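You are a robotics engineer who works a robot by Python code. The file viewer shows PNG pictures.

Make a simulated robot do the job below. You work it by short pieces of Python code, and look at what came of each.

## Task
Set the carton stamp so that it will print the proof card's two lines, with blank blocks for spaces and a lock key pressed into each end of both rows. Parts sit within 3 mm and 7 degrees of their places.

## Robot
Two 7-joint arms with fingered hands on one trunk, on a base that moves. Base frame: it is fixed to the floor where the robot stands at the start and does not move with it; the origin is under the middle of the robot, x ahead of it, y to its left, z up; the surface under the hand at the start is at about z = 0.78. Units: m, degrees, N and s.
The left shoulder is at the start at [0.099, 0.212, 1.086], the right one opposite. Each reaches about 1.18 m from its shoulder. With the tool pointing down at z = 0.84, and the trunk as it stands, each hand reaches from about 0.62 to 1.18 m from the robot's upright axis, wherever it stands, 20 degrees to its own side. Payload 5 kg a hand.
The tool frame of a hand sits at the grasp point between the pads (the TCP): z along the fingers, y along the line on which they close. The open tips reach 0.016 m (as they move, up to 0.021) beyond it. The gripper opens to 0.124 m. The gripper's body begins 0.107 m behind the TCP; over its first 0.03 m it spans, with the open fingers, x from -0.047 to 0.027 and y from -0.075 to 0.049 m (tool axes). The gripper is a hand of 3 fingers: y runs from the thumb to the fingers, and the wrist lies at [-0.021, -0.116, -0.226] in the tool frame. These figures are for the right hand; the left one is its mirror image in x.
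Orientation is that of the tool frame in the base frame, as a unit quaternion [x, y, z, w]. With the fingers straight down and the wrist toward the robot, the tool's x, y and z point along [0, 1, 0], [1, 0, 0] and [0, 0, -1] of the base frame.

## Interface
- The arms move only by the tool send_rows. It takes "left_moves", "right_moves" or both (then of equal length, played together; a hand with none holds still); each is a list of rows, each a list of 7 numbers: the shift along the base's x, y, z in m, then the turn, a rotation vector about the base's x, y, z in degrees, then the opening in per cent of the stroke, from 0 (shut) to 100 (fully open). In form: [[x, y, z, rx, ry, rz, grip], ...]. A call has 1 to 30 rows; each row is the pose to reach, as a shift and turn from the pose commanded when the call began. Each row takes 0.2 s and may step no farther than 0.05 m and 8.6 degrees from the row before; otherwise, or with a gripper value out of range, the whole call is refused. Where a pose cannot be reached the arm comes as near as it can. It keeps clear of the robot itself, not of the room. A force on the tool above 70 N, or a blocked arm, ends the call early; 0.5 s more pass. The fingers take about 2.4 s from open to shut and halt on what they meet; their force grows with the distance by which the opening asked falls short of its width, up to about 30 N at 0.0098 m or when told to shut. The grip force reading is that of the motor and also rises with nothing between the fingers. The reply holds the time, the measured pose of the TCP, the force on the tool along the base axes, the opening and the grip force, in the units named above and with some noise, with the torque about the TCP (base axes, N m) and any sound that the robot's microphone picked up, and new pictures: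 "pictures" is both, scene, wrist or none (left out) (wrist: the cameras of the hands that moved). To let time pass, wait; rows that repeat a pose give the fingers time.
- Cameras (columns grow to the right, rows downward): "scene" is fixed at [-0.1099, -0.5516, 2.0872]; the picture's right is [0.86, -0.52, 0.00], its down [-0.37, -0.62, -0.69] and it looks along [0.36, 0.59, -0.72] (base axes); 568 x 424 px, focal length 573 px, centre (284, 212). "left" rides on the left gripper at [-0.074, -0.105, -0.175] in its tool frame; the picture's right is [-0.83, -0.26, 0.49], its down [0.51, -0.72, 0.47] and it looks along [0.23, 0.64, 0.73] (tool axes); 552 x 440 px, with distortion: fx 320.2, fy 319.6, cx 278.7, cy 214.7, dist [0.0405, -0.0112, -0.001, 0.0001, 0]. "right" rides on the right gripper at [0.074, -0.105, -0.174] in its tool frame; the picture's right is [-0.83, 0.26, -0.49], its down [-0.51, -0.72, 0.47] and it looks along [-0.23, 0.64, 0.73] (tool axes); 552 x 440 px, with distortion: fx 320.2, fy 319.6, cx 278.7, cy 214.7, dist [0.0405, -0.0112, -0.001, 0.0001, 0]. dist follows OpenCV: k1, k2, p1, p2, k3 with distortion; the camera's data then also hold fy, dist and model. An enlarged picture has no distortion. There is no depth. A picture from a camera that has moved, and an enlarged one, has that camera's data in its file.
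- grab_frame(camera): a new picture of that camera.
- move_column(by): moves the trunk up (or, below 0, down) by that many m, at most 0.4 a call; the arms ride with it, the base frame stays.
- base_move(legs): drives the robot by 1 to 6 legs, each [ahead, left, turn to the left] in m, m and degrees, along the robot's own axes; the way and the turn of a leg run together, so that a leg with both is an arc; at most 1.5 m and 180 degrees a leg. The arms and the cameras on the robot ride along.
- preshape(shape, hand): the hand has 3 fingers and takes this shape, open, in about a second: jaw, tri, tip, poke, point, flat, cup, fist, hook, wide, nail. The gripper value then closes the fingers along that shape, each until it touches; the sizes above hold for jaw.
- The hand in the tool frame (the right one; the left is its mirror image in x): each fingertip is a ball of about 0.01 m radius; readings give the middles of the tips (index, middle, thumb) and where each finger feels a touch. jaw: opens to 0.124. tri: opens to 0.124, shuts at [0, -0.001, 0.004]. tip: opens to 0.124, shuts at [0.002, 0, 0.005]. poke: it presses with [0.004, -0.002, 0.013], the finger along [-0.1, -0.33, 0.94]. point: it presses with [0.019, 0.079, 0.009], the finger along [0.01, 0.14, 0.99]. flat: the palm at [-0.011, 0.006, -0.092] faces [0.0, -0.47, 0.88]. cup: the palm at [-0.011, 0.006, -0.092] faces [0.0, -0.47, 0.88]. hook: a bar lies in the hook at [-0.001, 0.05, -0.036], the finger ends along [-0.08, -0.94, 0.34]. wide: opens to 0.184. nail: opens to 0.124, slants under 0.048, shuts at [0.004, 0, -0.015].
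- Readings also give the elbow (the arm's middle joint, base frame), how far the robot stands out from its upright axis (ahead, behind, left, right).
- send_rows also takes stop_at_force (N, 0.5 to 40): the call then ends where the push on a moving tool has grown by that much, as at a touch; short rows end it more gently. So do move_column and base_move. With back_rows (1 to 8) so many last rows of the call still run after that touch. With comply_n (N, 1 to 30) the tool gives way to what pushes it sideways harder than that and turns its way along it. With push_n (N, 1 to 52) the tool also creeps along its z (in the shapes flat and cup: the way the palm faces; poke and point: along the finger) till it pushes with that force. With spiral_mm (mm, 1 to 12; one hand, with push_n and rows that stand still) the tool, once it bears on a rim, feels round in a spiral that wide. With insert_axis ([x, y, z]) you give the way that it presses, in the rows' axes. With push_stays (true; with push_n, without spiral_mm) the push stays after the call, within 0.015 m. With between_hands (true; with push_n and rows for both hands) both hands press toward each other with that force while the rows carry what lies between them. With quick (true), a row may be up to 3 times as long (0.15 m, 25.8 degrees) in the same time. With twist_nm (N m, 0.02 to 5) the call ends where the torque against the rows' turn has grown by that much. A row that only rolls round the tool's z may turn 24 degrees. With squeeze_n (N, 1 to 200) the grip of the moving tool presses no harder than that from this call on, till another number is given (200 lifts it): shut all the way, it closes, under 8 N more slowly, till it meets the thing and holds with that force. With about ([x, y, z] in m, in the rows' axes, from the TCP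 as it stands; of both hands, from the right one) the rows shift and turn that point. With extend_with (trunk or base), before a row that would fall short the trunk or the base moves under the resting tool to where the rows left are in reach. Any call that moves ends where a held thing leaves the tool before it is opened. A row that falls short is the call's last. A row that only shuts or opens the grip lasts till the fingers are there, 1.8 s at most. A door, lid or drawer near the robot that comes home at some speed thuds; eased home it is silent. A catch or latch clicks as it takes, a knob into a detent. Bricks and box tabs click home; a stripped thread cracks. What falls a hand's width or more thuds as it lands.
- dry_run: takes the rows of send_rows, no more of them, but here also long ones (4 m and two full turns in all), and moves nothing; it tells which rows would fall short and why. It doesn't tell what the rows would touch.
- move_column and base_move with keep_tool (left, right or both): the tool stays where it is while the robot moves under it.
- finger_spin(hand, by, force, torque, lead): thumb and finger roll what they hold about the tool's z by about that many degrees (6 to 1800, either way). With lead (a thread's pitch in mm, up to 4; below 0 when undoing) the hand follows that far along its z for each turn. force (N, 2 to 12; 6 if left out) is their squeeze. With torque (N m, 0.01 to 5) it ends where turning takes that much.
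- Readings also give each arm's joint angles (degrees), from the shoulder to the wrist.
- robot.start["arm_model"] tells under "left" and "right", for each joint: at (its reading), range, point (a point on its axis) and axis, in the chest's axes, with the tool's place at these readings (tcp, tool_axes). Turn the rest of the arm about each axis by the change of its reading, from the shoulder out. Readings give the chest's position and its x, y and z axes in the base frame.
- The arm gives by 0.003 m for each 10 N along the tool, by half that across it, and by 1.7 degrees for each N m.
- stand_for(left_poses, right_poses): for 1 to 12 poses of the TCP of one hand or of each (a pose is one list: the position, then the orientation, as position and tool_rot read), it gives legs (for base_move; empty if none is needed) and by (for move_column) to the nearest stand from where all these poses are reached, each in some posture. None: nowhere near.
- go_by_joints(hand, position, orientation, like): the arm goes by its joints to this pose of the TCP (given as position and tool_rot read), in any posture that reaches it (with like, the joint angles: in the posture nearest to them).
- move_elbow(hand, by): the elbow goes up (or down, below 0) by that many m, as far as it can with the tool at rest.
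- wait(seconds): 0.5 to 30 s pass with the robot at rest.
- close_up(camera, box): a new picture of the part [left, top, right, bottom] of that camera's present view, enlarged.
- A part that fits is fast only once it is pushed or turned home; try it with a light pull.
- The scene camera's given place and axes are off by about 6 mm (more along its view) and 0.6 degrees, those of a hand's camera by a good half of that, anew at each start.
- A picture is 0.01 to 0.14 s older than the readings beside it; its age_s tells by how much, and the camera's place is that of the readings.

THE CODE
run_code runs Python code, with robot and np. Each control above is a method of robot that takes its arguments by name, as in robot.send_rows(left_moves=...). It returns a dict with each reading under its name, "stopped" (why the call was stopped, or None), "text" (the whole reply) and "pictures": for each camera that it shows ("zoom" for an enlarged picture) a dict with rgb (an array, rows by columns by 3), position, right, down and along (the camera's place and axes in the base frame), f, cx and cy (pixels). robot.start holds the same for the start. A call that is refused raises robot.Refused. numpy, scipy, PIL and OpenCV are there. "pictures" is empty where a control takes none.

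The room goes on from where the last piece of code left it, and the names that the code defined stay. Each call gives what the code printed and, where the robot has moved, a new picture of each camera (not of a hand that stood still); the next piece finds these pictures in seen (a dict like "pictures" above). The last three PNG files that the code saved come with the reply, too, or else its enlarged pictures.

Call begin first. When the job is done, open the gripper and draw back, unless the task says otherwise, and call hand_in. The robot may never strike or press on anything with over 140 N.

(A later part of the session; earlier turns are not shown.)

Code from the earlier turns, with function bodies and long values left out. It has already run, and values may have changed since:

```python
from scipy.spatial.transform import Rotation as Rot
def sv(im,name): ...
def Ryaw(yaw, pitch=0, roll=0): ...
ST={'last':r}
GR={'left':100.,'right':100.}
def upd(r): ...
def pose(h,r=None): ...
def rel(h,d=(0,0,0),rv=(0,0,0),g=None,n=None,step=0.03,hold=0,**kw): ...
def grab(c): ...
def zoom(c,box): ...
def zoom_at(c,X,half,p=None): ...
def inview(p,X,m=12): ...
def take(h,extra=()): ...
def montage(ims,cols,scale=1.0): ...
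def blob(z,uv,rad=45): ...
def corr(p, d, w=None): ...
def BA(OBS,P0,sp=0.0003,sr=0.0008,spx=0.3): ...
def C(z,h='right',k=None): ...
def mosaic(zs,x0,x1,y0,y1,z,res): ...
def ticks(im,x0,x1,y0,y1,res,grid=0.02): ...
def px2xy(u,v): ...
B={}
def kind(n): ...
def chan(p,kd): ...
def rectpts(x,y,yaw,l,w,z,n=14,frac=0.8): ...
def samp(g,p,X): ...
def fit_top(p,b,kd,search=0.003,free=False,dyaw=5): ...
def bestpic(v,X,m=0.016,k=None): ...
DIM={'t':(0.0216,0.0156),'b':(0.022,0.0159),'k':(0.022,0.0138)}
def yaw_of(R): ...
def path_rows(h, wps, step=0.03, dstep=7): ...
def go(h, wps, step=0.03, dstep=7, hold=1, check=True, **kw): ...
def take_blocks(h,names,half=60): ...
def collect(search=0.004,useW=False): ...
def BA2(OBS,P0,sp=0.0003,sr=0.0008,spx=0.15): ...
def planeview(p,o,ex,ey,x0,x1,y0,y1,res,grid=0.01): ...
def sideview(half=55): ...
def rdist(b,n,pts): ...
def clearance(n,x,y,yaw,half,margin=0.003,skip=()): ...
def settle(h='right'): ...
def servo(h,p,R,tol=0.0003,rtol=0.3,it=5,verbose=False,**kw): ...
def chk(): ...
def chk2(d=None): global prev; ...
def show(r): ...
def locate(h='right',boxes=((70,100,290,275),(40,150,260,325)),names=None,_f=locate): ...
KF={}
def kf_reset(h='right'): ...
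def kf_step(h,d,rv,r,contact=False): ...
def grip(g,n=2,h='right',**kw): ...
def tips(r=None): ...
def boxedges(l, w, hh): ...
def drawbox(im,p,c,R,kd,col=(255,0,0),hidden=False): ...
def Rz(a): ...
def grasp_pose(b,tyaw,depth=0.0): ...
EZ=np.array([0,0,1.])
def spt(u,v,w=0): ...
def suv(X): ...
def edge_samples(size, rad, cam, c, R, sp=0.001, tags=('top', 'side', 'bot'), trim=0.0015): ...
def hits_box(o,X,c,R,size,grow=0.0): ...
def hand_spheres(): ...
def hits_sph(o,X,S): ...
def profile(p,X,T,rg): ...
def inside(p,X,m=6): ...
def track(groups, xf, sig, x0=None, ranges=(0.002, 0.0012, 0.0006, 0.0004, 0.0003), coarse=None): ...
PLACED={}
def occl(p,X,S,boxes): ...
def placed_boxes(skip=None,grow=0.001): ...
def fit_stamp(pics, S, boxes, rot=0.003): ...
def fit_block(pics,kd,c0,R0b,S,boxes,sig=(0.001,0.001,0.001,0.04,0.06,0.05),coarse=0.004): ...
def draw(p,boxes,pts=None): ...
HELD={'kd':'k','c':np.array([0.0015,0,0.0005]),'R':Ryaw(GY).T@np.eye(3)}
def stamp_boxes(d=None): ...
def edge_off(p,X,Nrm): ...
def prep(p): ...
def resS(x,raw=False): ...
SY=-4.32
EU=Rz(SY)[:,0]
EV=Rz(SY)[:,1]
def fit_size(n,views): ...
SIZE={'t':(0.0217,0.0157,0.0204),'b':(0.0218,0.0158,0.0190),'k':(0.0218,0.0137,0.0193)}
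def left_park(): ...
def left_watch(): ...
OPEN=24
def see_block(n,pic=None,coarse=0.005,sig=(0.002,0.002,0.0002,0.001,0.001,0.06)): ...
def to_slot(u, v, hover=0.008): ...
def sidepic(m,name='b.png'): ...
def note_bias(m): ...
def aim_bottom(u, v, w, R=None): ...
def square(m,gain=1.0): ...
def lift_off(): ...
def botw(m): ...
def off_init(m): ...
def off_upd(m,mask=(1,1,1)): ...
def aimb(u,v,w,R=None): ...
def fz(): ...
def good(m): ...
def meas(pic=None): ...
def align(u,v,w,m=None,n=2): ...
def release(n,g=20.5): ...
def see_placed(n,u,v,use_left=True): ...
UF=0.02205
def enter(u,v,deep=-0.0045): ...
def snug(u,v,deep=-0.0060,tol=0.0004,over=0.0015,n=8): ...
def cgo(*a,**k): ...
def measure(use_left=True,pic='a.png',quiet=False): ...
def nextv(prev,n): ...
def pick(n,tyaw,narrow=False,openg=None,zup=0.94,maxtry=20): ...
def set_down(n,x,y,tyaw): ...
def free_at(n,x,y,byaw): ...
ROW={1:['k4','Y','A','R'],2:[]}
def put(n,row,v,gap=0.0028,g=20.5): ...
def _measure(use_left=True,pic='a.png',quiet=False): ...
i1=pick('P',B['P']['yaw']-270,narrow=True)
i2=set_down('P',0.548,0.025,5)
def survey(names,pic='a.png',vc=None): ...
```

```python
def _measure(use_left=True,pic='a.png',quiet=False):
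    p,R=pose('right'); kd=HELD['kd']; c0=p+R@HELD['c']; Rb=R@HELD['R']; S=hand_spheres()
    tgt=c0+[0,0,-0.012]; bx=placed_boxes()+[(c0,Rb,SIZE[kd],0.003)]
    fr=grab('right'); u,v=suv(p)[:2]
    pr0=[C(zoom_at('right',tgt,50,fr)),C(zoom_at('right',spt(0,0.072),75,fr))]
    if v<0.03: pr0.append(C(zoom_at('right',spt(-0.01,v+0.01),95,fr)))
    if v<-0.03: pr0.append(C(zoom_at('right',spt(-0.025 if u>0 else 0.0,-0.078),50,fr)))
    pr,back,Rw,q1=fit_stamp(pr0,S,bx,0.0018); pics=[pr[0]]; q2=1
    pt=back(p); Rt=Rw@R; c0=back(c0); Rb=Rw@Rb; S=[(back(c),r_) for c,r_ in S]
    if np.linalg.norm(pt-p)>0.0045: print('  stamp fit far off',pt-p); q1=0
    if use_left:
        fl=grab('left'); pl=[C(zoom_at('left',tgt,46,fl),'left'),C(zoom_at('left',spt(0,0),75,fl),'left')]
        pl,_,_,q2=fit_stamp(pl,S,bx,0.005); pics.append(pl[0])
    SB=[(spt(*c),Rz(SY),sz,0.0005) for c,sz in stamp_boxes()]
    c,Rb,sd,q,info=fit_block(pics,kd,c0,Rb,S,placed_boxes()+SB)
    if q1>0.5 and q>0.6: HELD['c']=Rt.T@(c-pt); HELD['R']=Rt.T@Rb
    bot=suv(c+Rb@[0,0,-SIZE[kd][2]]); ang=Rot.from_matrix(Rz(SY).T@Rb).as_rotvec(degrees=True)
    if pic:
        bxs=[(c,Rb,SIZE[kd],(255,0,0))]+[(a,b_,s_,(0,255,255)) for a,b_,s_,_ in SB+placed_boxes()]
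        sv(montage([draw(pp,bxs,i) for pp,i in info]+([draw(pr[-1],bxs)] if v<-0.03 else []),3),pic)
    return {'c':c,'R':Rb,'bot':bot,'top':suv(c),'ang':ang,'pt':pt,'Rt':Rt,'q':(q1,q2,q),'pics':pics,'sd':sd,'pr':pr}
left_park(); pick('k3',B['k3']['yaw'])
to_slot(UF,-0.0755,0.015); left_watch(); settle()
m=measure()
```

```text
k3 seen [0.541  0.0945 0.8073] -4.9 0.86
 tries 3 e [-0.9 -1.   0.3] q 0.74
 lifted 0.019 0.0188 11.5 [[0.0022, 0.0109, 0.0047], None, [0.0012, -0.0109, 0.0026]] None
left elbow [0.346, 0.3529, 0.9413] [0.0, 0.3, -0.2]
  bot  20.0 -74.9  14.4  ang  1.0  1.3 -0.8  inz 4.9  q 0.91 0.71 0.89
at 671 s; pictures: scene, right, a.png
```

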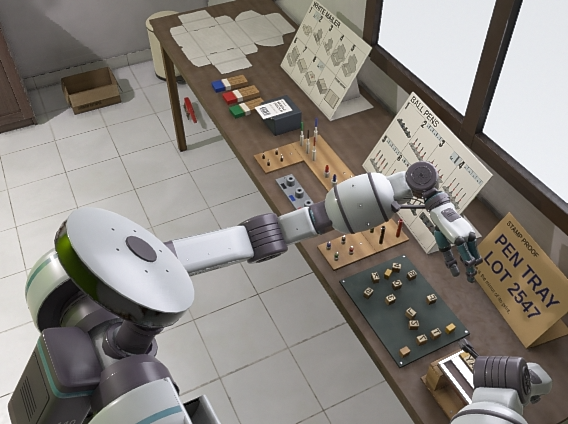

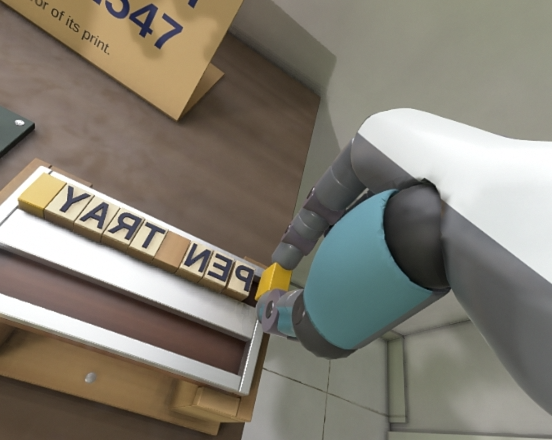

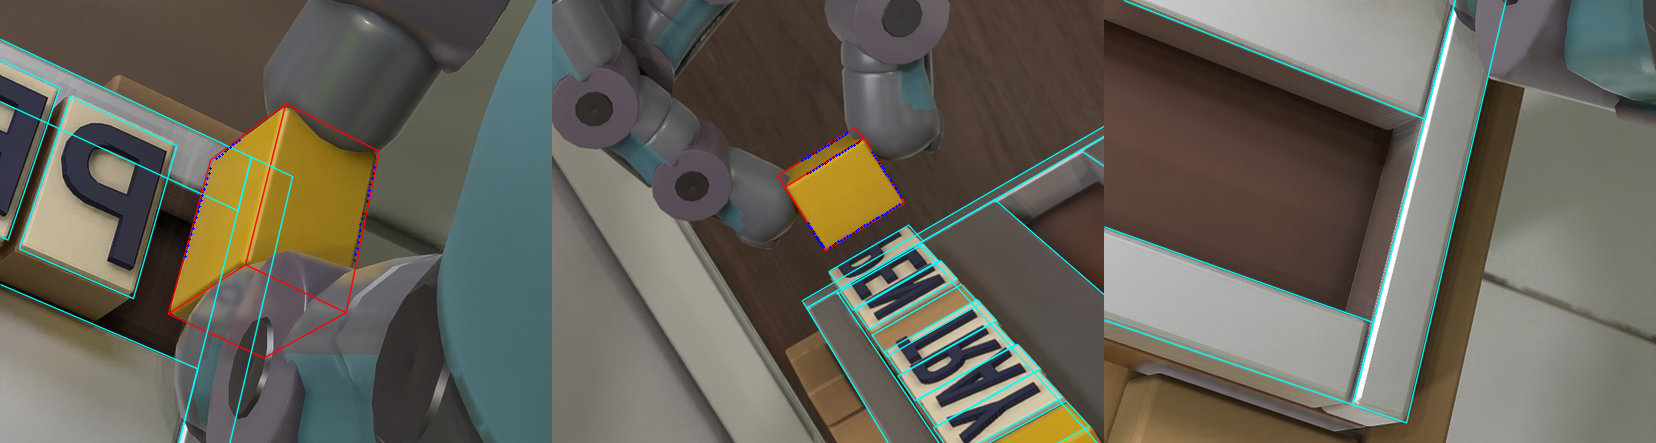

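```python
m=align(UF,-0.0752,0.0035,m)
for t_ in range(4):
    r=cgo([(aimb(UF,-0.0703,0.0022+(0.0013 if t_%2 else 0)),None)],step=0.001,stop_at_force=3,contact=True); F=fz(); m=meas(); print(F)
    if m['bot'][1]>-0.0706: break
m=measure()
```

```text
bot  22.3 -74.5   2.8  ang -0.5 -0.6 -0.7  inz 5.0  q 0.93 0.71 0.92
  bot  23.2 -75.1   4.1  ang -1.1  0.1 -0.7  inz 4.2  q 0.94 0.70 0.85
  bot  22.5 -75.5   3.0  ang -0.2  0.8  0.0  inz 2.9  q 0.94 0.71 0.84
  bot  21.6 -69.3   3.2  ang  1.0  0.7 -0.6  inz 3.4  q 0.94 0.71 1.00
[ 0.27  0.29 -0.19]
  bot  21.6 -69.2   3.2  ang  1.4  1.3 -0.9  inz 3.4  q 0.94 0.72 1.00
at 677 s; pictures: scene, right, a.png
```

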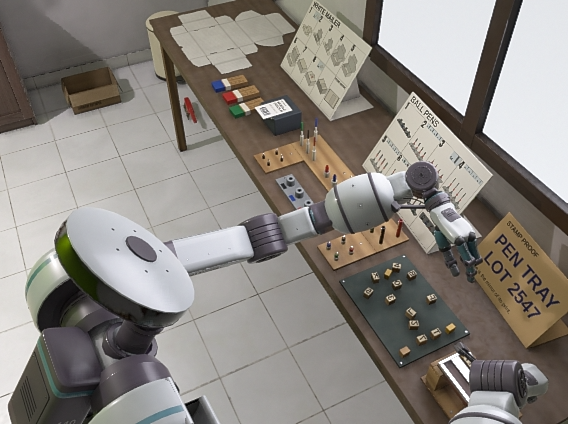

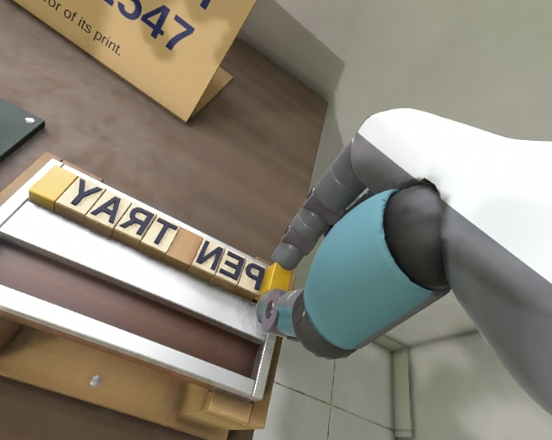

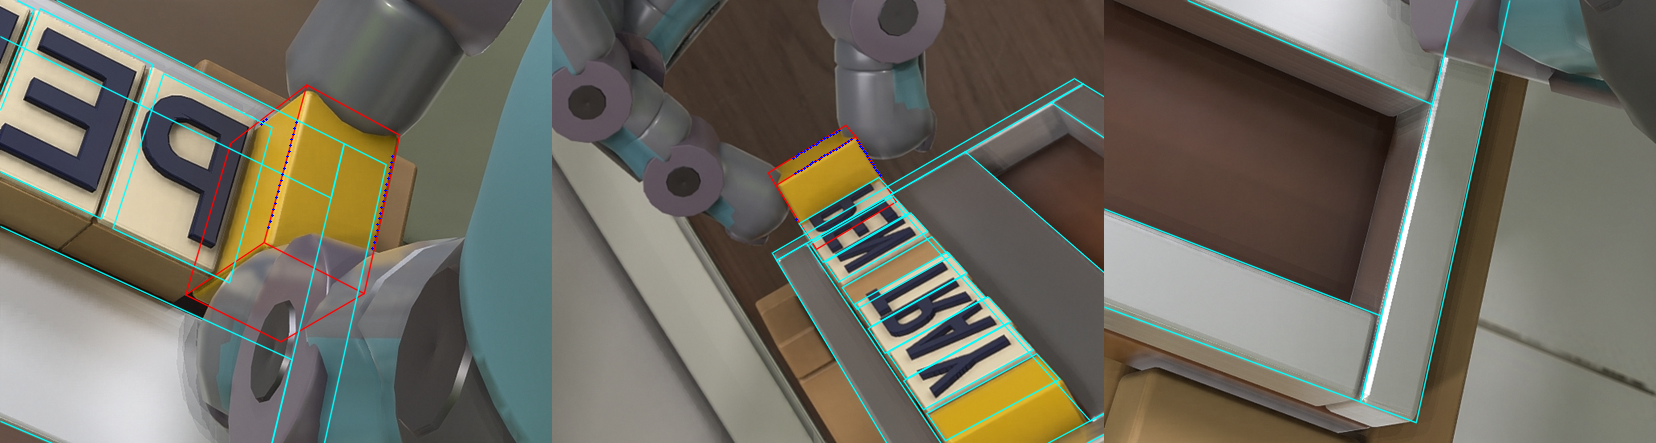

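```python
PLACED['P']['uvw']=(UF,-0.0547,0.0104); PLACED['E']['uvw']=(UF,-0.0387,0.0104); PLACED['N']['uvw']=(UF,-0.0227,0.0104)
off_upd(m)
m=enter(UF,-0.0709,-0.005)
if m['bot'][2]>-0.004:
    cgo([(aimb(UF,-0.0709,-0.0062),None)],step=0.001,stop_at_force=3,contact=True); print(fz()); m=meas()
release('k3'); PLACED['k3']={'uvw':(UF,-0.0712,0.0093)}; ROW[1].append('k3'); zs=survey(ROW[1])
```

```text
bot  22.5 -70.4  -4.6  ang  1.6  0.3 -0.1  inz 4.2  q 0.94 0.71 0.96
  enter 0 F [ 0.05 -0.37 -0.19] 
survey q0.96 k4 22.8 70.4 a0.6 g0.2|Y 22.4 57.3 a0.3 g0.7|A 22.0 41.3 a0.1 g0.7|R 22.4 25.5 a-0.6 g0.5|T1 21.9 9.4 a-0.9 g0.6|b1 22.0 -6.6 a0.5 g0.5|N 22.1 -22.6 a-0.0 g0.8|E 22.4 -38.6 a-0.1 g0.5|P 22.3 -54.8 a0.1 g0.9|k3 22.7 -71.2 a1.1 g0.4|
at 687 s; pictures: scene, right, a.png
```

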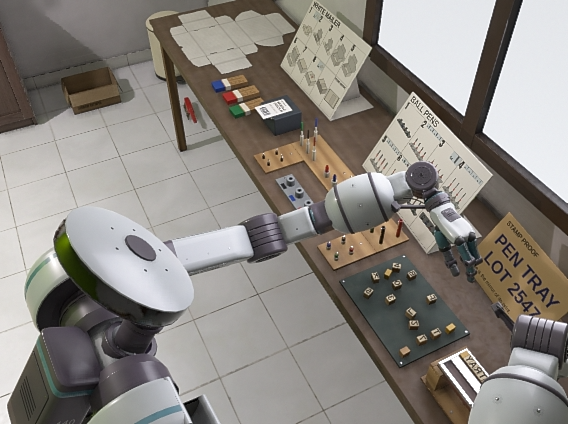

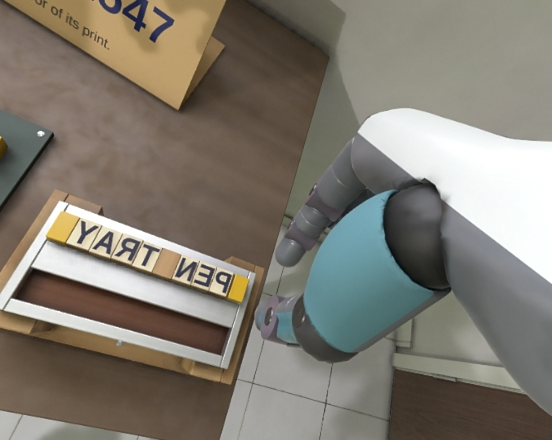

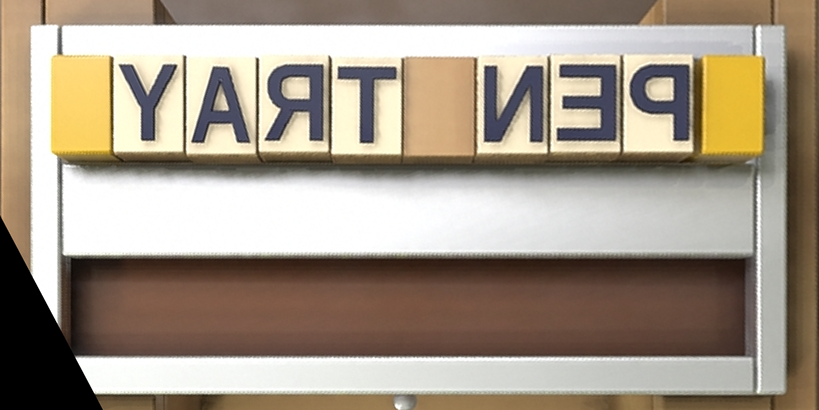

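```python
cgo([(spt(UF,-0.072,0.075),Ryaw(SY))])
r=upd(robot.preshape(shape='poke',hand='right')); show(r); kf_step('right',[0,0,0],[0,0,0],r)
cgo([(spt(UF,-0.0725,0.0093+0.012)-Ryaw(SY)@np.array([0.004,-0.002+0.002,0.013+0.003]),Ryaw(SY))],step=0.01); show(settle())
def look_key(u,v,name='a.png'):
    S=hand_spheres(); bx=placed_boxes(); X=spt(u,v,0.012)
    fl=grab('left'); pl=[C(zoom_at('left',X,46,fl),'left'),C(zoom_at('left',spt(0,0),75,fl),'left')]
    pl,_,_,q2=fit_stamp(pl,S,bx,0.005)
    zr=zoom_at('right',X,50)
    im=montage([planeview(pl[0],spt(u,v),-EU,-EZ,-0.035,0.035,-0.045,0.008,0.00012,0.005),zr['rgb']],2)
    if name: sv(im,name)
    return im
look_key(UF,-0.0712);
```

```text
time_s: 689.4 | right_position: [0.5876, -0.3061, 0.9494] | right_tool_rot: [0.734, 0.679, -0.001, -0.001] | right_force: [-0.9, -0.8, -0.2] | right_ft_torque: [-0.02, 0.02, 0.02] | right_width: 0.0 | right_grasp_force: 0.0 | right_fingertips: [[0.0043, 0.0063, 0.0055], [-0.0131, -0.0039, -0.0544], [0.0154, 0.0004, -0.0457]]
time_s: 691.2 | right_position: [0.5893, -0.3109, 0.9122] | right_tool_rot: [0.734, 0.679, -0.001, -0.002] | right_force: [0.4, 0.0, 0.3] | right_mean force: [0.05, 0.14, 0.2] | right_ft_torque: [-0.02, -0.02, -0.01] | right_width: 0.0 | right_grasp_force: 0.1 | right_fingertips: [[0.0047, 0.0024, 0.0047], [-0.0131, -0.0037, -0.0571], [0.0088, -0.0041, -0.0501]]
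at 691 s; pictures: scene, right, a.png
```

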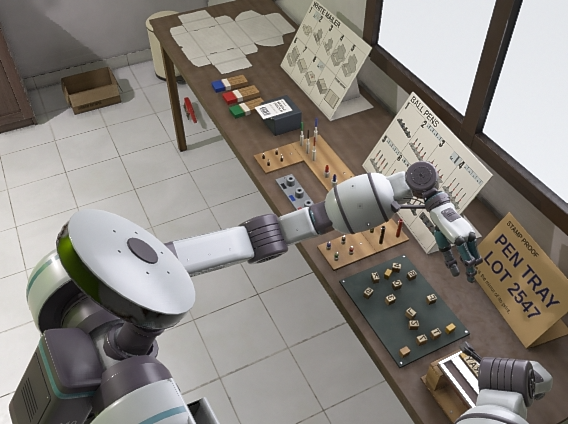

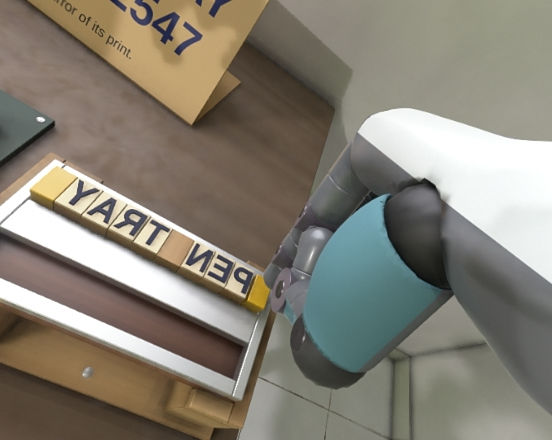

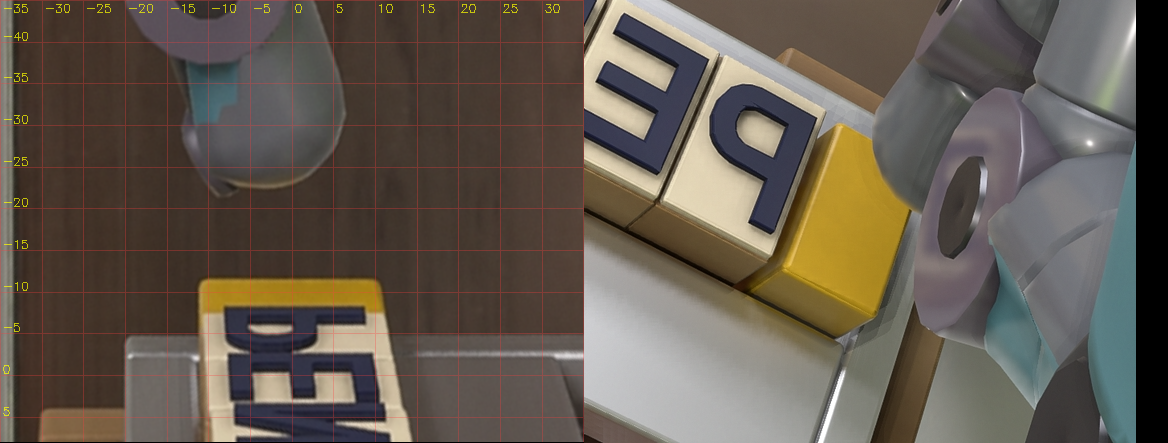

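```python
def short(r):
    ex=[l for l in r['text'].split('\n') if not l.startswith(('left','right_','right joints','chest','robot x','stands','trunk','time_s'))]
    print('  suv',np.round(suv(r['right_position'])*1000,1),'F',r['right_force'],r.get('right_mean force'),'tip',r['right_fingertips'][0],'touch',r.get('right_touch'),ex)
POKE=np.array([0.0045,0.004,0.0165])
def poke_pose(u,v,w): return spt(u,v,w)-Ryaw(SY)@POKE
cgo([(poke_pose(UF,-0.0722,0.0093+0.005),None)],step=0.004)
r=cgo([(poke_pose(UF,-0.0722,0.0093-0.004),None)],step=0.001,stop_at_force=2.5,contact=True); short(r)
i1=look_key(UF,-0.0712,None)
for f in (6,12):
    r=rel('right',n=10,push_n=f,insert_axis=[0,0,-1]); short(r)
i2=look_key(UF,-0.0712,None)
sv(montage([i1,i2],1),'a.png')
```

```text
STOP stopped in row 9 (right hand): the force on the tool changed by as much as  [0.0, 0.4, 0.6]
  suv [ 19.4 -76.5  27.1] F [0.0, 0.4, 0.6] None tip [0.0047, 0.0024, 0.0047] touch [[0.0078, 0.0053, 0.0152], None, None] ['heard: snap', "stopped in row 9 (right hand): the force on the tool changed by as much as was asked; the commanded pose now lies on the row's line, as far along as the tool got"]
  suv [ 20.  -77.   26.9] F [2.5, -1.9, 5.8] [1.19, -0.43, 5.23] tip [0.0041, 0.0019, 0.0031] touch [[0.0077, 0.0043, 0.0144], None, None] []
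  suv [ 20.1 -76.4  25.4] F [4.8, -1.2, 9.5] [3.31, -1.48, 11.11] tip [0.005, -0.0039, 0.0024] touch [[0.0091, -0.0009, 0.014], None, None] []
at 699 s; pictures: scene, right, a.png
```

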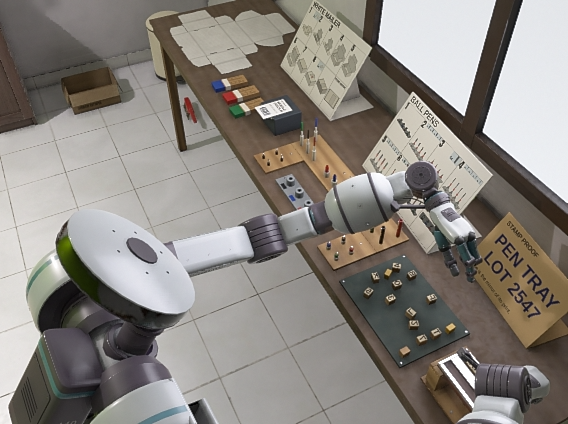

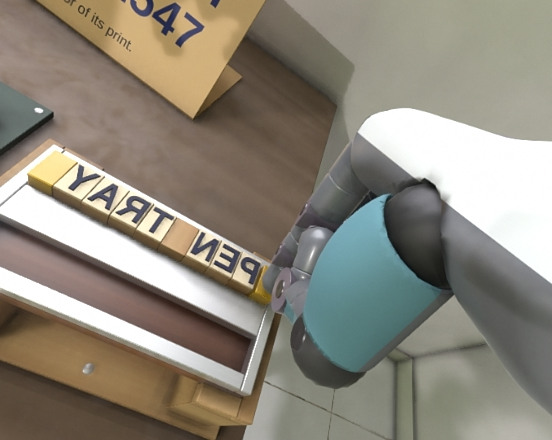

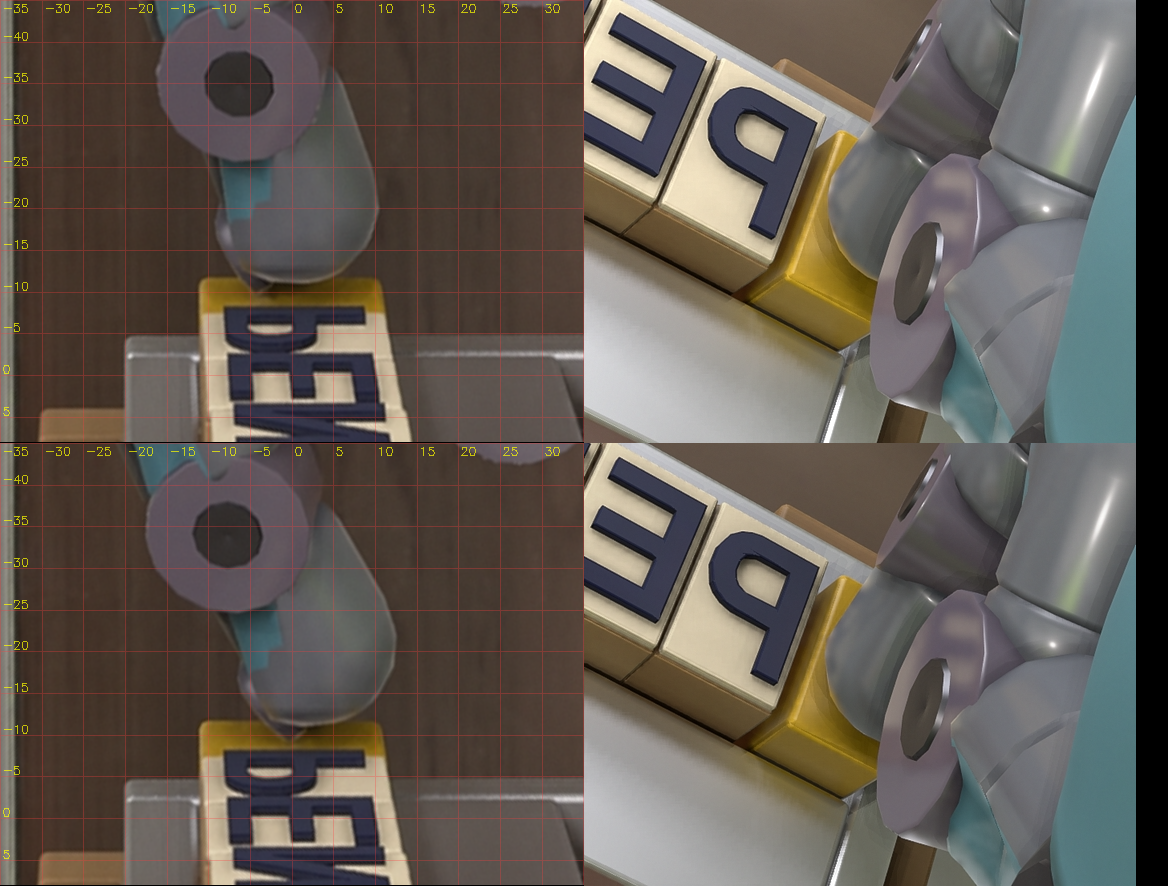

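```python
SOUNDS=[]
def upd(r):
    ST['last']=r
    for l in r['text'].split('\n'):
        if l.startswith('heard'): SOUNDS.append((r['time_s'],l)); print('  ***',r['time_s'],l)
    return r
def press(u,v,f=8):
    R=Ryaw(SY)
    cgo([(poke_pose(u,v,0.035),R)],step=0.02); cgo([(poke_pose(u,v,0.0093+0.007),None)],step=0.005); settle()
    r=cgo([(poke_pose(u,v,0.0093-0.004),None)],step=0.001,stop_at_force=2.5,contact=True); short(r)
    r=rel('right',n=8,push_n=f,insert_axis=[0,0,-1]); short(r)
    im=look_key(u,v,None)
    kf_reset(); cgo([(KF['right']['p']+[0,0,0.025],None)],step=0.005)
    return im
kf_reset(); cgo([(KF['right']['p']+[0,0,0.025],None)],step=0.005)
sv(press(UF,0.0722),'a.png')
```

```text
STOP stopped in row 7 (right hand): the force on the tool changed by as much as  [-0.2, -0.3, 0.7]
  suv [17.6 67.  26.6] F [-0.2, -0.3, 0.7] None tip [0.0042, 0.0007, 0.0034] touch None ["stopped in row 7 (right hand): the force on the tool changed by as much as was asked; the commanded pose now lies on the row's line, as far along as the tool got"]
  suv [17.3 67.7 26.3] F [-0.2, -0.5, 8.3] [0.47, -0.16, 6.89] tip [0.0042, 0.0007, 0.0034] touch [[-0.0016, 0.004, 0.0133], None, None] []
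at 710 s; pictures: scene, right, a.png
```

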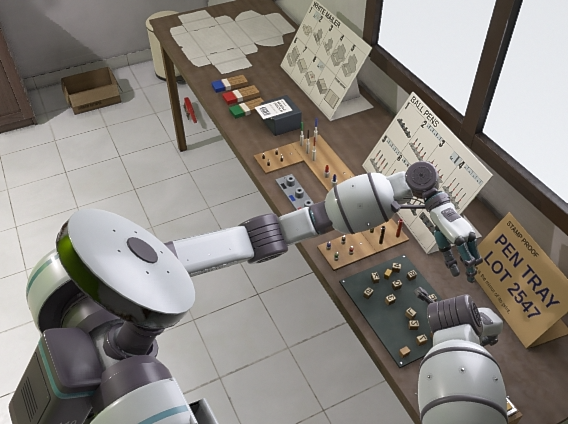

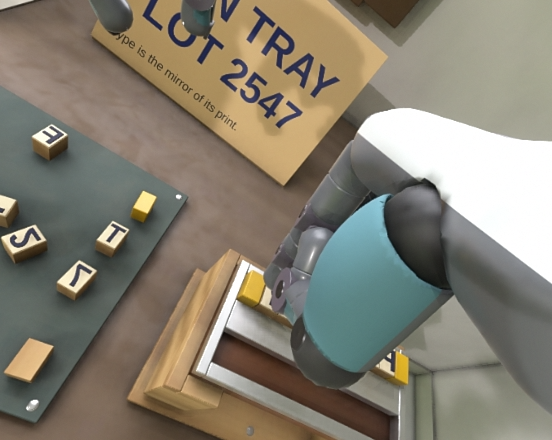

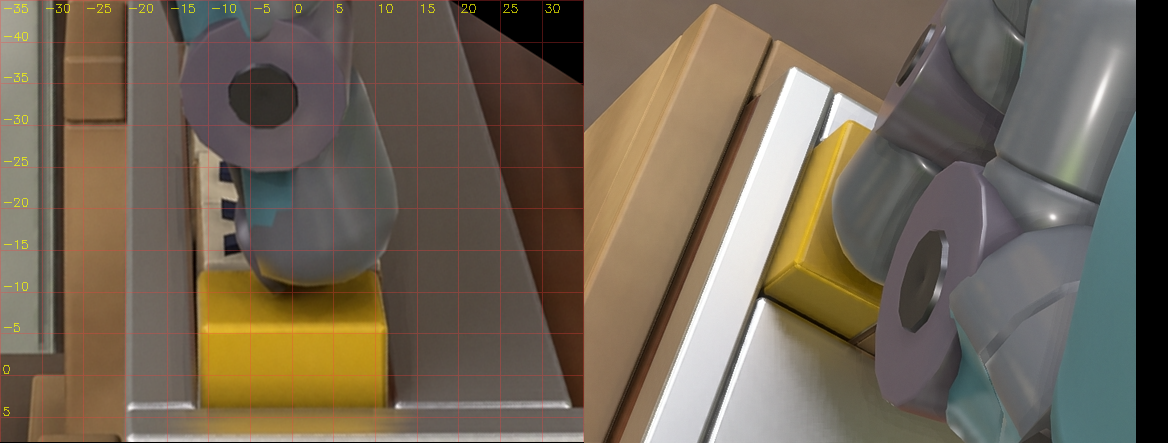

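```python
sv(press(UF+0.001,0.0748,f=13),'a.png')
```

```text
STOP stopped in row 10 (right hand): the force on the tool changed by as much as [0.4, 0.6, 0.9]
  suv [18.8 70.8 26.5] F [0.4, 0.6, 0.9] None tip [0.0034, 0.0006, 0.0045] touch [[0.0082, 0.0053, 0.0155], None, None] ['heard: snap', "stopped in row 10 (right hand): the force on the tool changed by as much as was asked; the commanded pose now lies on the row's line, as far along as the tool got"]
  suv [20.5 69.6 25.5] F [0.3, -2.4, 12.3] [0.38, -1.7, 11.17] tip [0.005, 0.0, 0.0038] touch [[0.0078, 0.0052, 0.0153], None, None] []
at 718 s; pictures: scene, right, a.png
```

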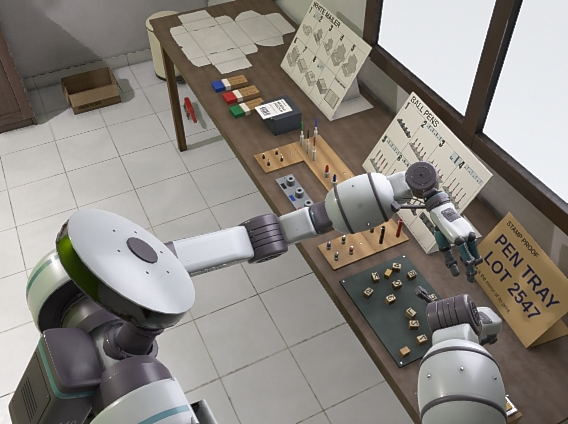

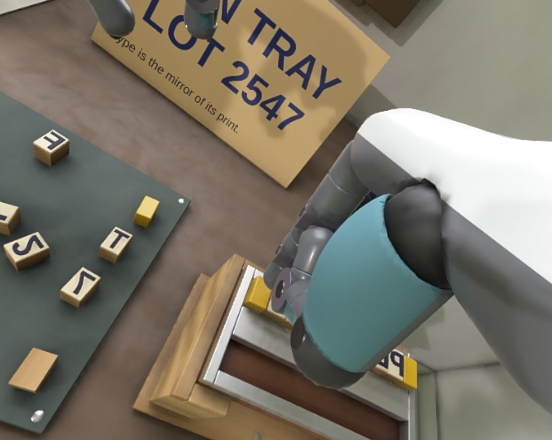

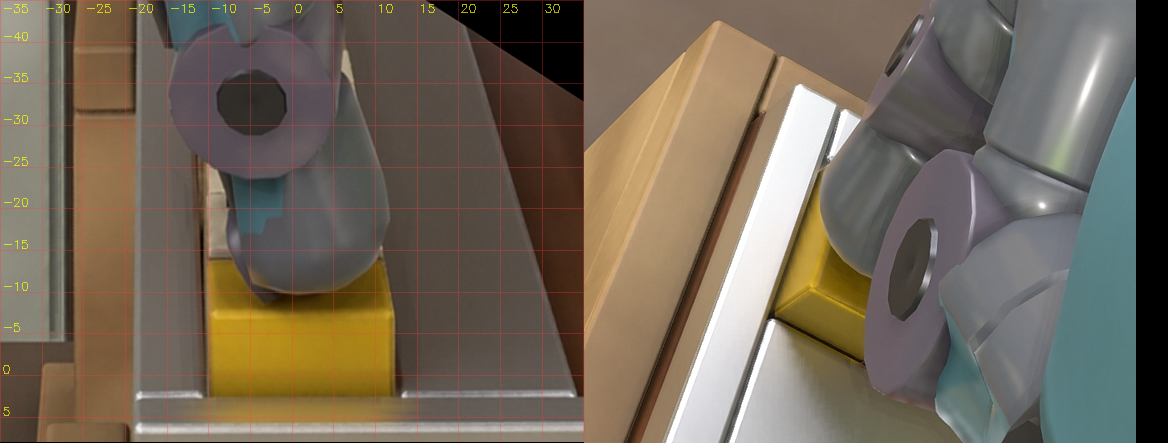

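```python
print(SOUNDS)
cgo([(spt(0.0,0.07,0.075),Ryaw(SY))])
r=upd(robot.preshape(shape='tip',hand='right')); GR['right']=100; grip(OPEN,n=2); kf_reset()
left_park()
def table():
  for n,b in B.items():
    if b.get('placed'): continue
    l,w=DIM[kind(n)]; y=(b['yaw']+135)%180-135; y2=(b['yaw']+90+135)%180-135
    print('%3s (%.3f %.3f) yaw %6.1f long %6.1f'%(n,b['x'],b['y'],b['yaw'],y),[(float(a),m) for a,m in clearance(n,b['x'],b['y'],y,l/2)],' narrow %6.1f'%y2,[(float(a),m) for a,m in clearance(n,b['x'],b['y'],y2,w/2)])
table()
print(free_at('4',0.545,0.07,-155),free_at('4',0.545,0.07,-80))
i1=pick('4',B['4']['yaw']-180); HELD['long']=True
i2=set_down('4',0.545,0.06,20); HELD['long']=False
print(ST['last']['right_joint angles'])
i3=pick('4',B['4']['yaw']+90,narrow=True)
i4=set_down('4',0.545,0.06,15)
sv(montage([i1,i2,i3,i4],4,0.5),'a.png')
```

```text
[(714.8, 'heard: snap')]
  4 (0.677 0.170) yaw  132.6 long  -47.4 [(7.1, 'B'), (6.9, 'k2')]  narrow   42.6 [(32.8, 'k2'), (-0.4, 'k2')]
  B (0.697 0.126) yaw   -3.9 long   -3.9 [(41.9, '4'), (7.6, 'O')]  narrow  -93.9 [(35.5, 'O'), (8.1, '4')]
  F (0.690 0.036) yaw   -8.8 long   -8.8 [(76.1, 'B'), (33.9, 'L')]  narrow  -98.8 [(55.0, 'L'), (49.3, 'B')]
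 k1 (0.671 -0.060) yaw    2.8 long    2.8 [(46.6, 'T2'), (-4.0, 'T2')]  narrow  -87.2 [(28.7, 'T2'), (20.9, 'T2')]
 k2 (0.642 0.164) yaw   28.5 long   28.5 [(-7.4, '4'), (2.7, 'K')]  narrow  -61.5 [(8.2, 'O'), (6.7, 'K')]
  O (0.641 0.121) yaw   -7.7 long   -7.7 [(9.6, 'B'), (17.2, '3')]  narrow  -97.7 [(22.3, '3'), (1.4, 'k2')]
  L (0.613 0.029) yaw  -81.7 long  -81.7 [(-0.4, '2'), (16.8, '3')]  narrow    8.3 [(32.3, '2'), (6.9, '2')]
 T2 (0.628 -0.053) yaw   -4.5 long   -4.5 [(-3.5, 'k1'), (-4.6, '7')]  narrow  -94.5 [(24.8, 'k1'), (20.7, '2')]
  K (0.604 0.172) yaw -108.5 long -108.5 [(19.9, '5'), (24.1, 'k2')]  narrow  -18.5 [(-6.0, 'k2'), (23.7, '5')]
  3 (0.594 0.091) yaw   -2.8 long   -2.8 [(16.6, 'O'), (30.5, '5')]  narrow  -92.8 [(21.2, 'L'), (22.9, 'O')]
  2 (0.597 -0.004) yaw  148.1 long  -31.9 [(17.7, 'T2'), (21.3, 'L')]  narrow -121.9 [(7.8, '7'), (-8.8, 'L')]
  7 (0.585 -0.049) yaw   -9.7 long   -9.7 [(-3.1, 'T2'), (11.7, 'b2')]  narrow  -99.7 [(26.1, 'T2'), (4.4, '2')]
  5 (0.556 0.139) yaw   17.9 long   17.9 [(11.4, 'K'), (50.3, '3')]  narrow  -72.1 [(18.5, '3'), (33.5, 'K')]
 b2 (0.526 -0.053) yaw   -1.4 long   -1.4 [(11.7, '7'), (61.3, '7')]  narrow  -91.4 [(41.9, '7'), (39.4, '7')]
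[(54.3, '3'), (4.1, '3'), (33.9, '3'), (29.2, '5')] [(40.3, '3'), (23.1, '5'), (8.8, '3'), (51.2, '3')]
4 seen [0.6772 0.1687 0.8084] 132.9 1.0
 tries 5 e [-0.7 -1.2 -0. ] q 0.99
 lifted 0.0202 0.0202 12.0 [[0.0015, 0.0119, 0.0047], None, [0.0007, -0.0097, 0.0036]] None
  STOP stopped in row 10 (right hand): the force on the tool changed by as much as [0.1, 0.2, 0.7]
 set dz -0.0013
 now [0.5439 0.0602 0.8084] -157.4 1.0
[137.1, 40.2, -110.1, 114.5, -121.6, 55.8, -113.0]
4 seen [0.543  0.0595 0.8084] -158.0 1.0
 tries 6 e [0.8 0.  0. ] q 1.0
 lifted 0.0083 0.0088 12.0 [[0.0017, 0.0078, 0.0047], None, [-0.0004, -0.0076, 0.0036]] None
Traceback (most recent call last):
  File "code62", line 16, in <module>
    i3=pick('4',B['4']['yaw']+90,narrow=True)
  File "code47", line 33, in pick
    if r['right_width']<(0.009 if narrow else 0.014): raise Exception('lost the part')
                                                      ^^^^^^^^^^^^^^^^^^^^^^^^^^^^^^^^
Exception: lost the part
at 766 s; pictures: scene, right, left, 1882_zoom.png, 1886_zoom.png, 1890_zoom.png
```

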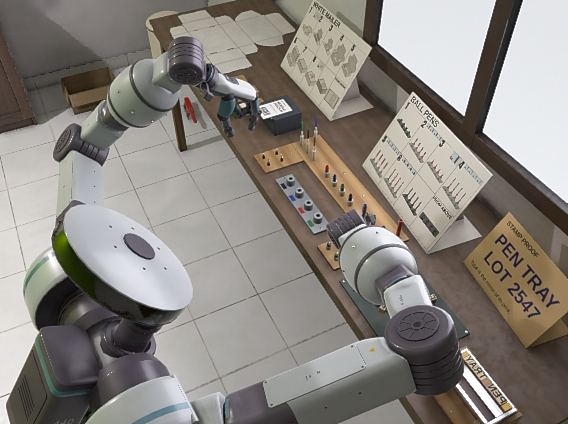

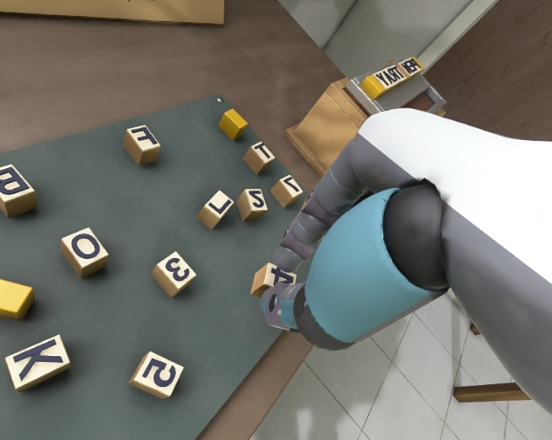

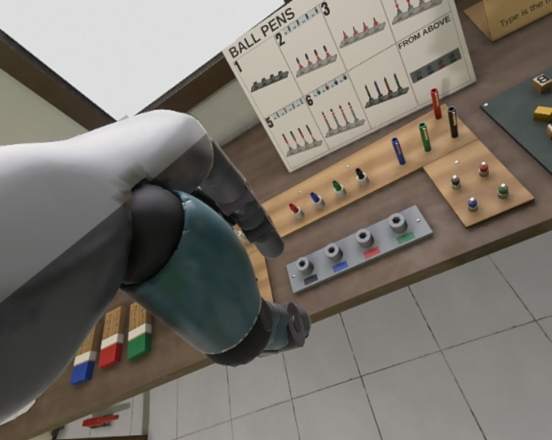

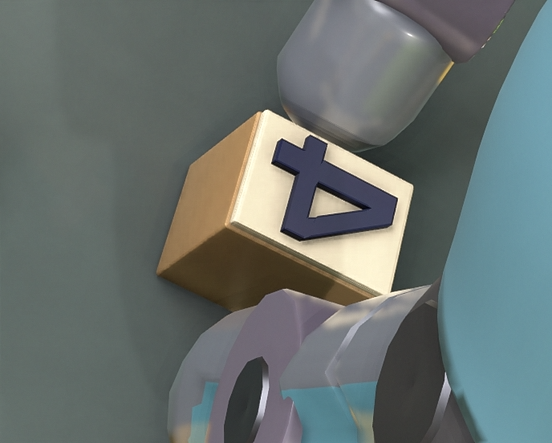

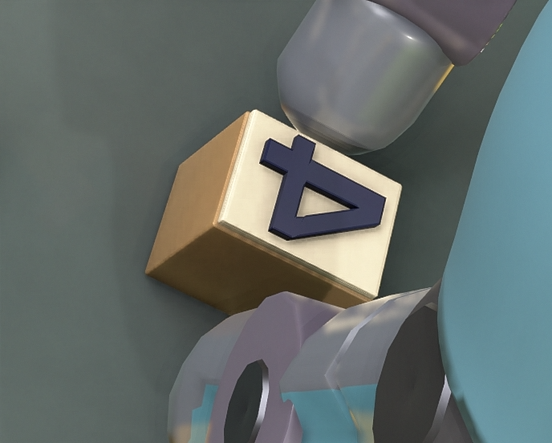

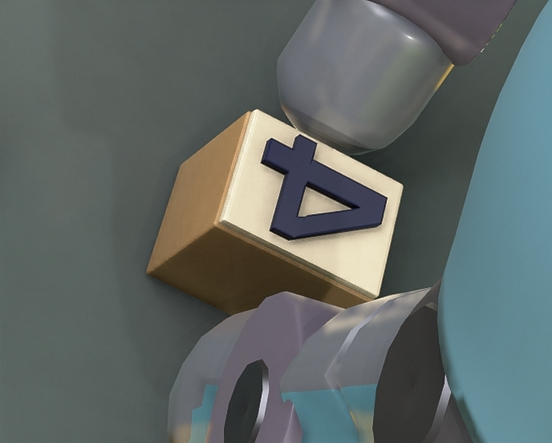

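```python
_pick=pick
def pick(n,*a,**k):
    try: return _pick(n,*a,**k)
    except Exception as ex:
        t=ST['last'].get('right_touch')
        if 'lost' in str(ex) and t and t[0] and t[2] and t[0][1]-t[2][1]>0.011:
            B[n]['placed']=True; return np.zeros((443,552,3),np.uint8)
        raise
B['4']['placed']=True
i1=set_down('4',0.545,0.06,15)
# the 2: long grip, first turn
print(free_at('2',0.655,0.075,-160),free_at('2',0.655,0.075,-80))
pick('2',B['2']['yaw']-180); HELD['long']=True
i2=set_down('2',0.645,0.065,12); HELD['long']=False
pick('2',B['2']['yaw']+90,narrow=True)
i3=set_down('2',0.650,0.060,15)
print(free_at('T2',0.655,-0.012,0))
sv(montage([i1,i2,i3],3,0.5),'a.png'); table()
```

```text
STOP stopped in row 9 (right hand): the force on the tool changed by as much as  [0.4, -0.7, 0.6]
 set dz -0.0002
 now [0.5434 0.06   0.8084] -71.3 1.0
[(17.9, 'L'), (25.1, 'B'), (10.2, 'F'), (4.4, 'O')] [(12.0, 'F'), (0.0, 'O'), (24.2, 'F'), (19.1, '3')]
2 seen [ 0.5979 -0.0033  0.8083] 148.5 1.0
 tries 2 e [-0.7  1.2 -0.4] q 0.98
 lifted 0.0192 0.0192 12.0 [[0.002, 0.0121, 0.0045], None, [-0.0005, -0.0106, 0.0035]] None
  STOP stopped in row 9 (right hand): the force on the tool changed by as much as  [-0.3, -0.3, 0.2]
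 set dz -0.0005
 now [0.6441 0.0667 0.8084] -164.0 0.99
2 seen [0.6444 0.0641 0.8084] -164.4 1.0
 tries 1 e [-0.8  1.   0.1] q 1.0
 lifted 0.0122 0.0122 12.2 [[0.0022, 0.0069, 0.005], None, [0.0011, -0.0096, 0.0038]] None
  STOP stopped in row 9 (right hand): the force on the tool changed by as much as  [0.3, -0.6, -0.1]
 set dz -0.0001
 now [0.6484 0.0598 0.8084] -72.1 0.99
[(30.9, 'F'), (22.0, 'L'), (20.3, 'F'), (8.8, 'k1')]
  4 (0.543 0.060) yaw  -71.3 long  -71.3 [(42.3, 'L'), (35.1, '5')]  narrow   18.7 [(14.7, '3'), (56.7, '3')]
  B (0.697 0.126) yaw   -3.9 long   -3.9 [(58.1, 'O'), (7.6, 'O')]  narrow  -93.9 [(35.5, 'O'), (34.9, 'k2')]
  F (0.690 0.036) yaw   -8.8 long   -8.8 [(48.2, '2'), (2.8, '2')]  narrow  -98.8 [(36.3, '2'), (24.2, '2')]
 k1 (0.671 -0.060) yaw    2.8 long    2.8 [(46.6, 'T2'), (-4.0, 'T2')]  narrow  -87.2 [(28.7, 'T2'), (20.9, 'T2')]
 k2 (0.642 0.164) yaw   28.5 long   28.5 [(37.2, 'B'), (2.7, 'K')]  narrow  -61.5 [(8.2, 'O'), (6.7, 'K')]
  O (0.641 0.121) yaw   -7.7 long   -7.7 [(9.6, 'B'), (17.2, '3')]  narrow  -97.7 [(19.2, '2'), (1.4, 'k2')]
  L (0.613 0.029) yaw  -81.7 long  -81.7 [(38.9, 'T2'), (16.8, '3')]  narrow    8.3 [(7.2, '2'), (33.7, '4')]
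 T2 (0.628 -0.053) yaw   -4.5 long   -4.5 [(-3.5, 'k1'), (-4.6, '7')]  narrow  -94.5 [(24.8, 'k1'), (23.7, '7')]
  K (0.604 0.172) yaw -108.5 long -108.5 [(19.9, '5'), (24.1, 'k2')]  narrow  -18.5 [(-6.0, 'k2'), (23.7, '5')]
  3 (0.594 0.091) yaw   -2.8 long   -2.8 [(16.6, 'O'), (17.9, '4')]  narrow  -92.8 [(21.2, 'L'), (22.9, 'O')]
  2 (0.648 0.060) yaw  -72.1 long  -72.1 [(13.0, 'F'), (17.2, 'O')]  narrow   17.9 [(14.6, 'F'), (2.9, 'L')]
  7 (0.585 -0.049) yaw   -9.7 long   -9.7 [(-3.1, 'T2'), (11.7, 'b2')]  narrow  -99.7 [(26.1, 'T2'), (23.0, 'T2')]
  5 (0.556 0.139) yaw   17.9 long   17.9 [(11.4, 'K'), (50.3, '3')]  narrow  -72.1 [(18.5, '3'), (33.5, 'K')]
 b2 (0.526 -0.053) yaw   -1.4 long   -1.4 [(11.7, '7'), (61.3, '7')]  narrow  -91.4 [(41.9, '7'), (39.4, '7')]
at 817 s; pictures: scene, right, a.png
```

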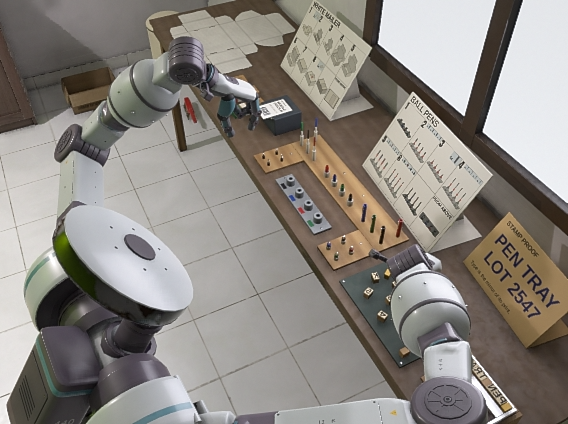

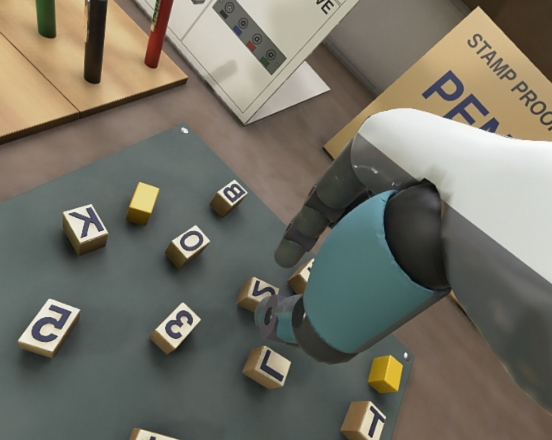

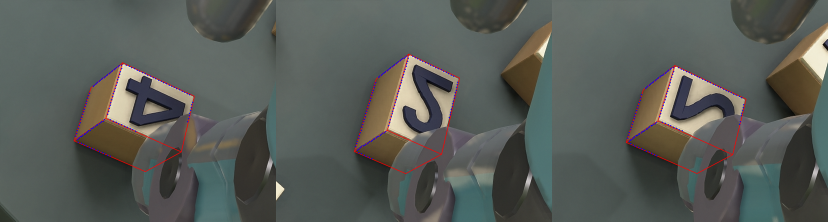

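```python
pick('T2',B['T2']['yaw']-90,narrow=True)
i1=set_down('T2',0.65,-0.010,-92)
cgo([(KF['right']['p']+[0,0.03,0.03],None)])
pick('k2',B['k2']['yaw'],openg=23)
UN=-UF
to_slot(UN,0.0705,0.014); left_watch(); settle()
m=align(UN,0.0705,0.004); m=enter(UN,0.0705); m=snug(UN,0.0717,over=0.001)
m=measure(); sv(sidepic(m,None),'b.png'); print(SOUNDS)
```

```text
T2 seen [ 0.6289 -0.0538  0.8084] -5.1 1.0
 tries 5 e [-0.4 -0.1  0.1] q 0.88
 lifted 0.0134 0.0135 11.8 [[0.0029, 0.0059, 0.0048], None, [0.0013, -0.0097, 0.0036]] None
  STOP stopped in row 10 (right hand): the force on the tool changed by as much as [-0.6, -0.3, 0.8]
 set dz -0.0011
 now [ 0.649  -0.0072  0.8084] 4.2 0.98
k2 seen [0.6428 0.165  0.8073] 27.7 0.96
 tries 3 e [-0.   0.6  0. ] q 0.91
 lifted 0.0185 0.0192 11.8 [[0.0014, 0.0112, 0.0048], None, [0.0002, -0.0107, 0.0023]] None
left elbow [0.3493, 0.3451, 0.9361] [-0.5, 0.7, 1.1]
  bot -24.4  69.8  13.6  ang  1.3  1.9 -0.4  inz 3.6  q 0.78 0.71 0.93
  bot -20.8  70.7   4.3  ang -0.0 -0.9  0.1  inz 3.3  q 0.80 0.62 0.99
  bot -21.8  70.3   4.9  ang -0.4 -0.9  2.2  inz 4.1  q 0.65 0.63 0.92
  bot -21.5  69.6   3.6  ang  0.0  0.2  0.2  inz 4.0  q 0.77 0.62 0.93
  bot -22.6  71.1  -4.5  ang  1.6  1.0 -0.5  inz 3.1  q 0.71 0.63 0.95
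  enter 0 F [ 1.12  0.07 -0.12] 
  bot -22.2  71.7  -5.7  ang  0.1 -0.4 -0.0  inz 3.5  q 0.67 0.61 0.94
  snug 0 F [ 1.33 -1.2   0.58]
  bot -21.9  72.0  -5.5  ang  0.2 -0.8  1.8  inz 3.4  q 0.62 0.57 0.92
[(714.8, 'heard: snap')]
at 870 s; pictures: scene, right, left, a.png, b.png
```

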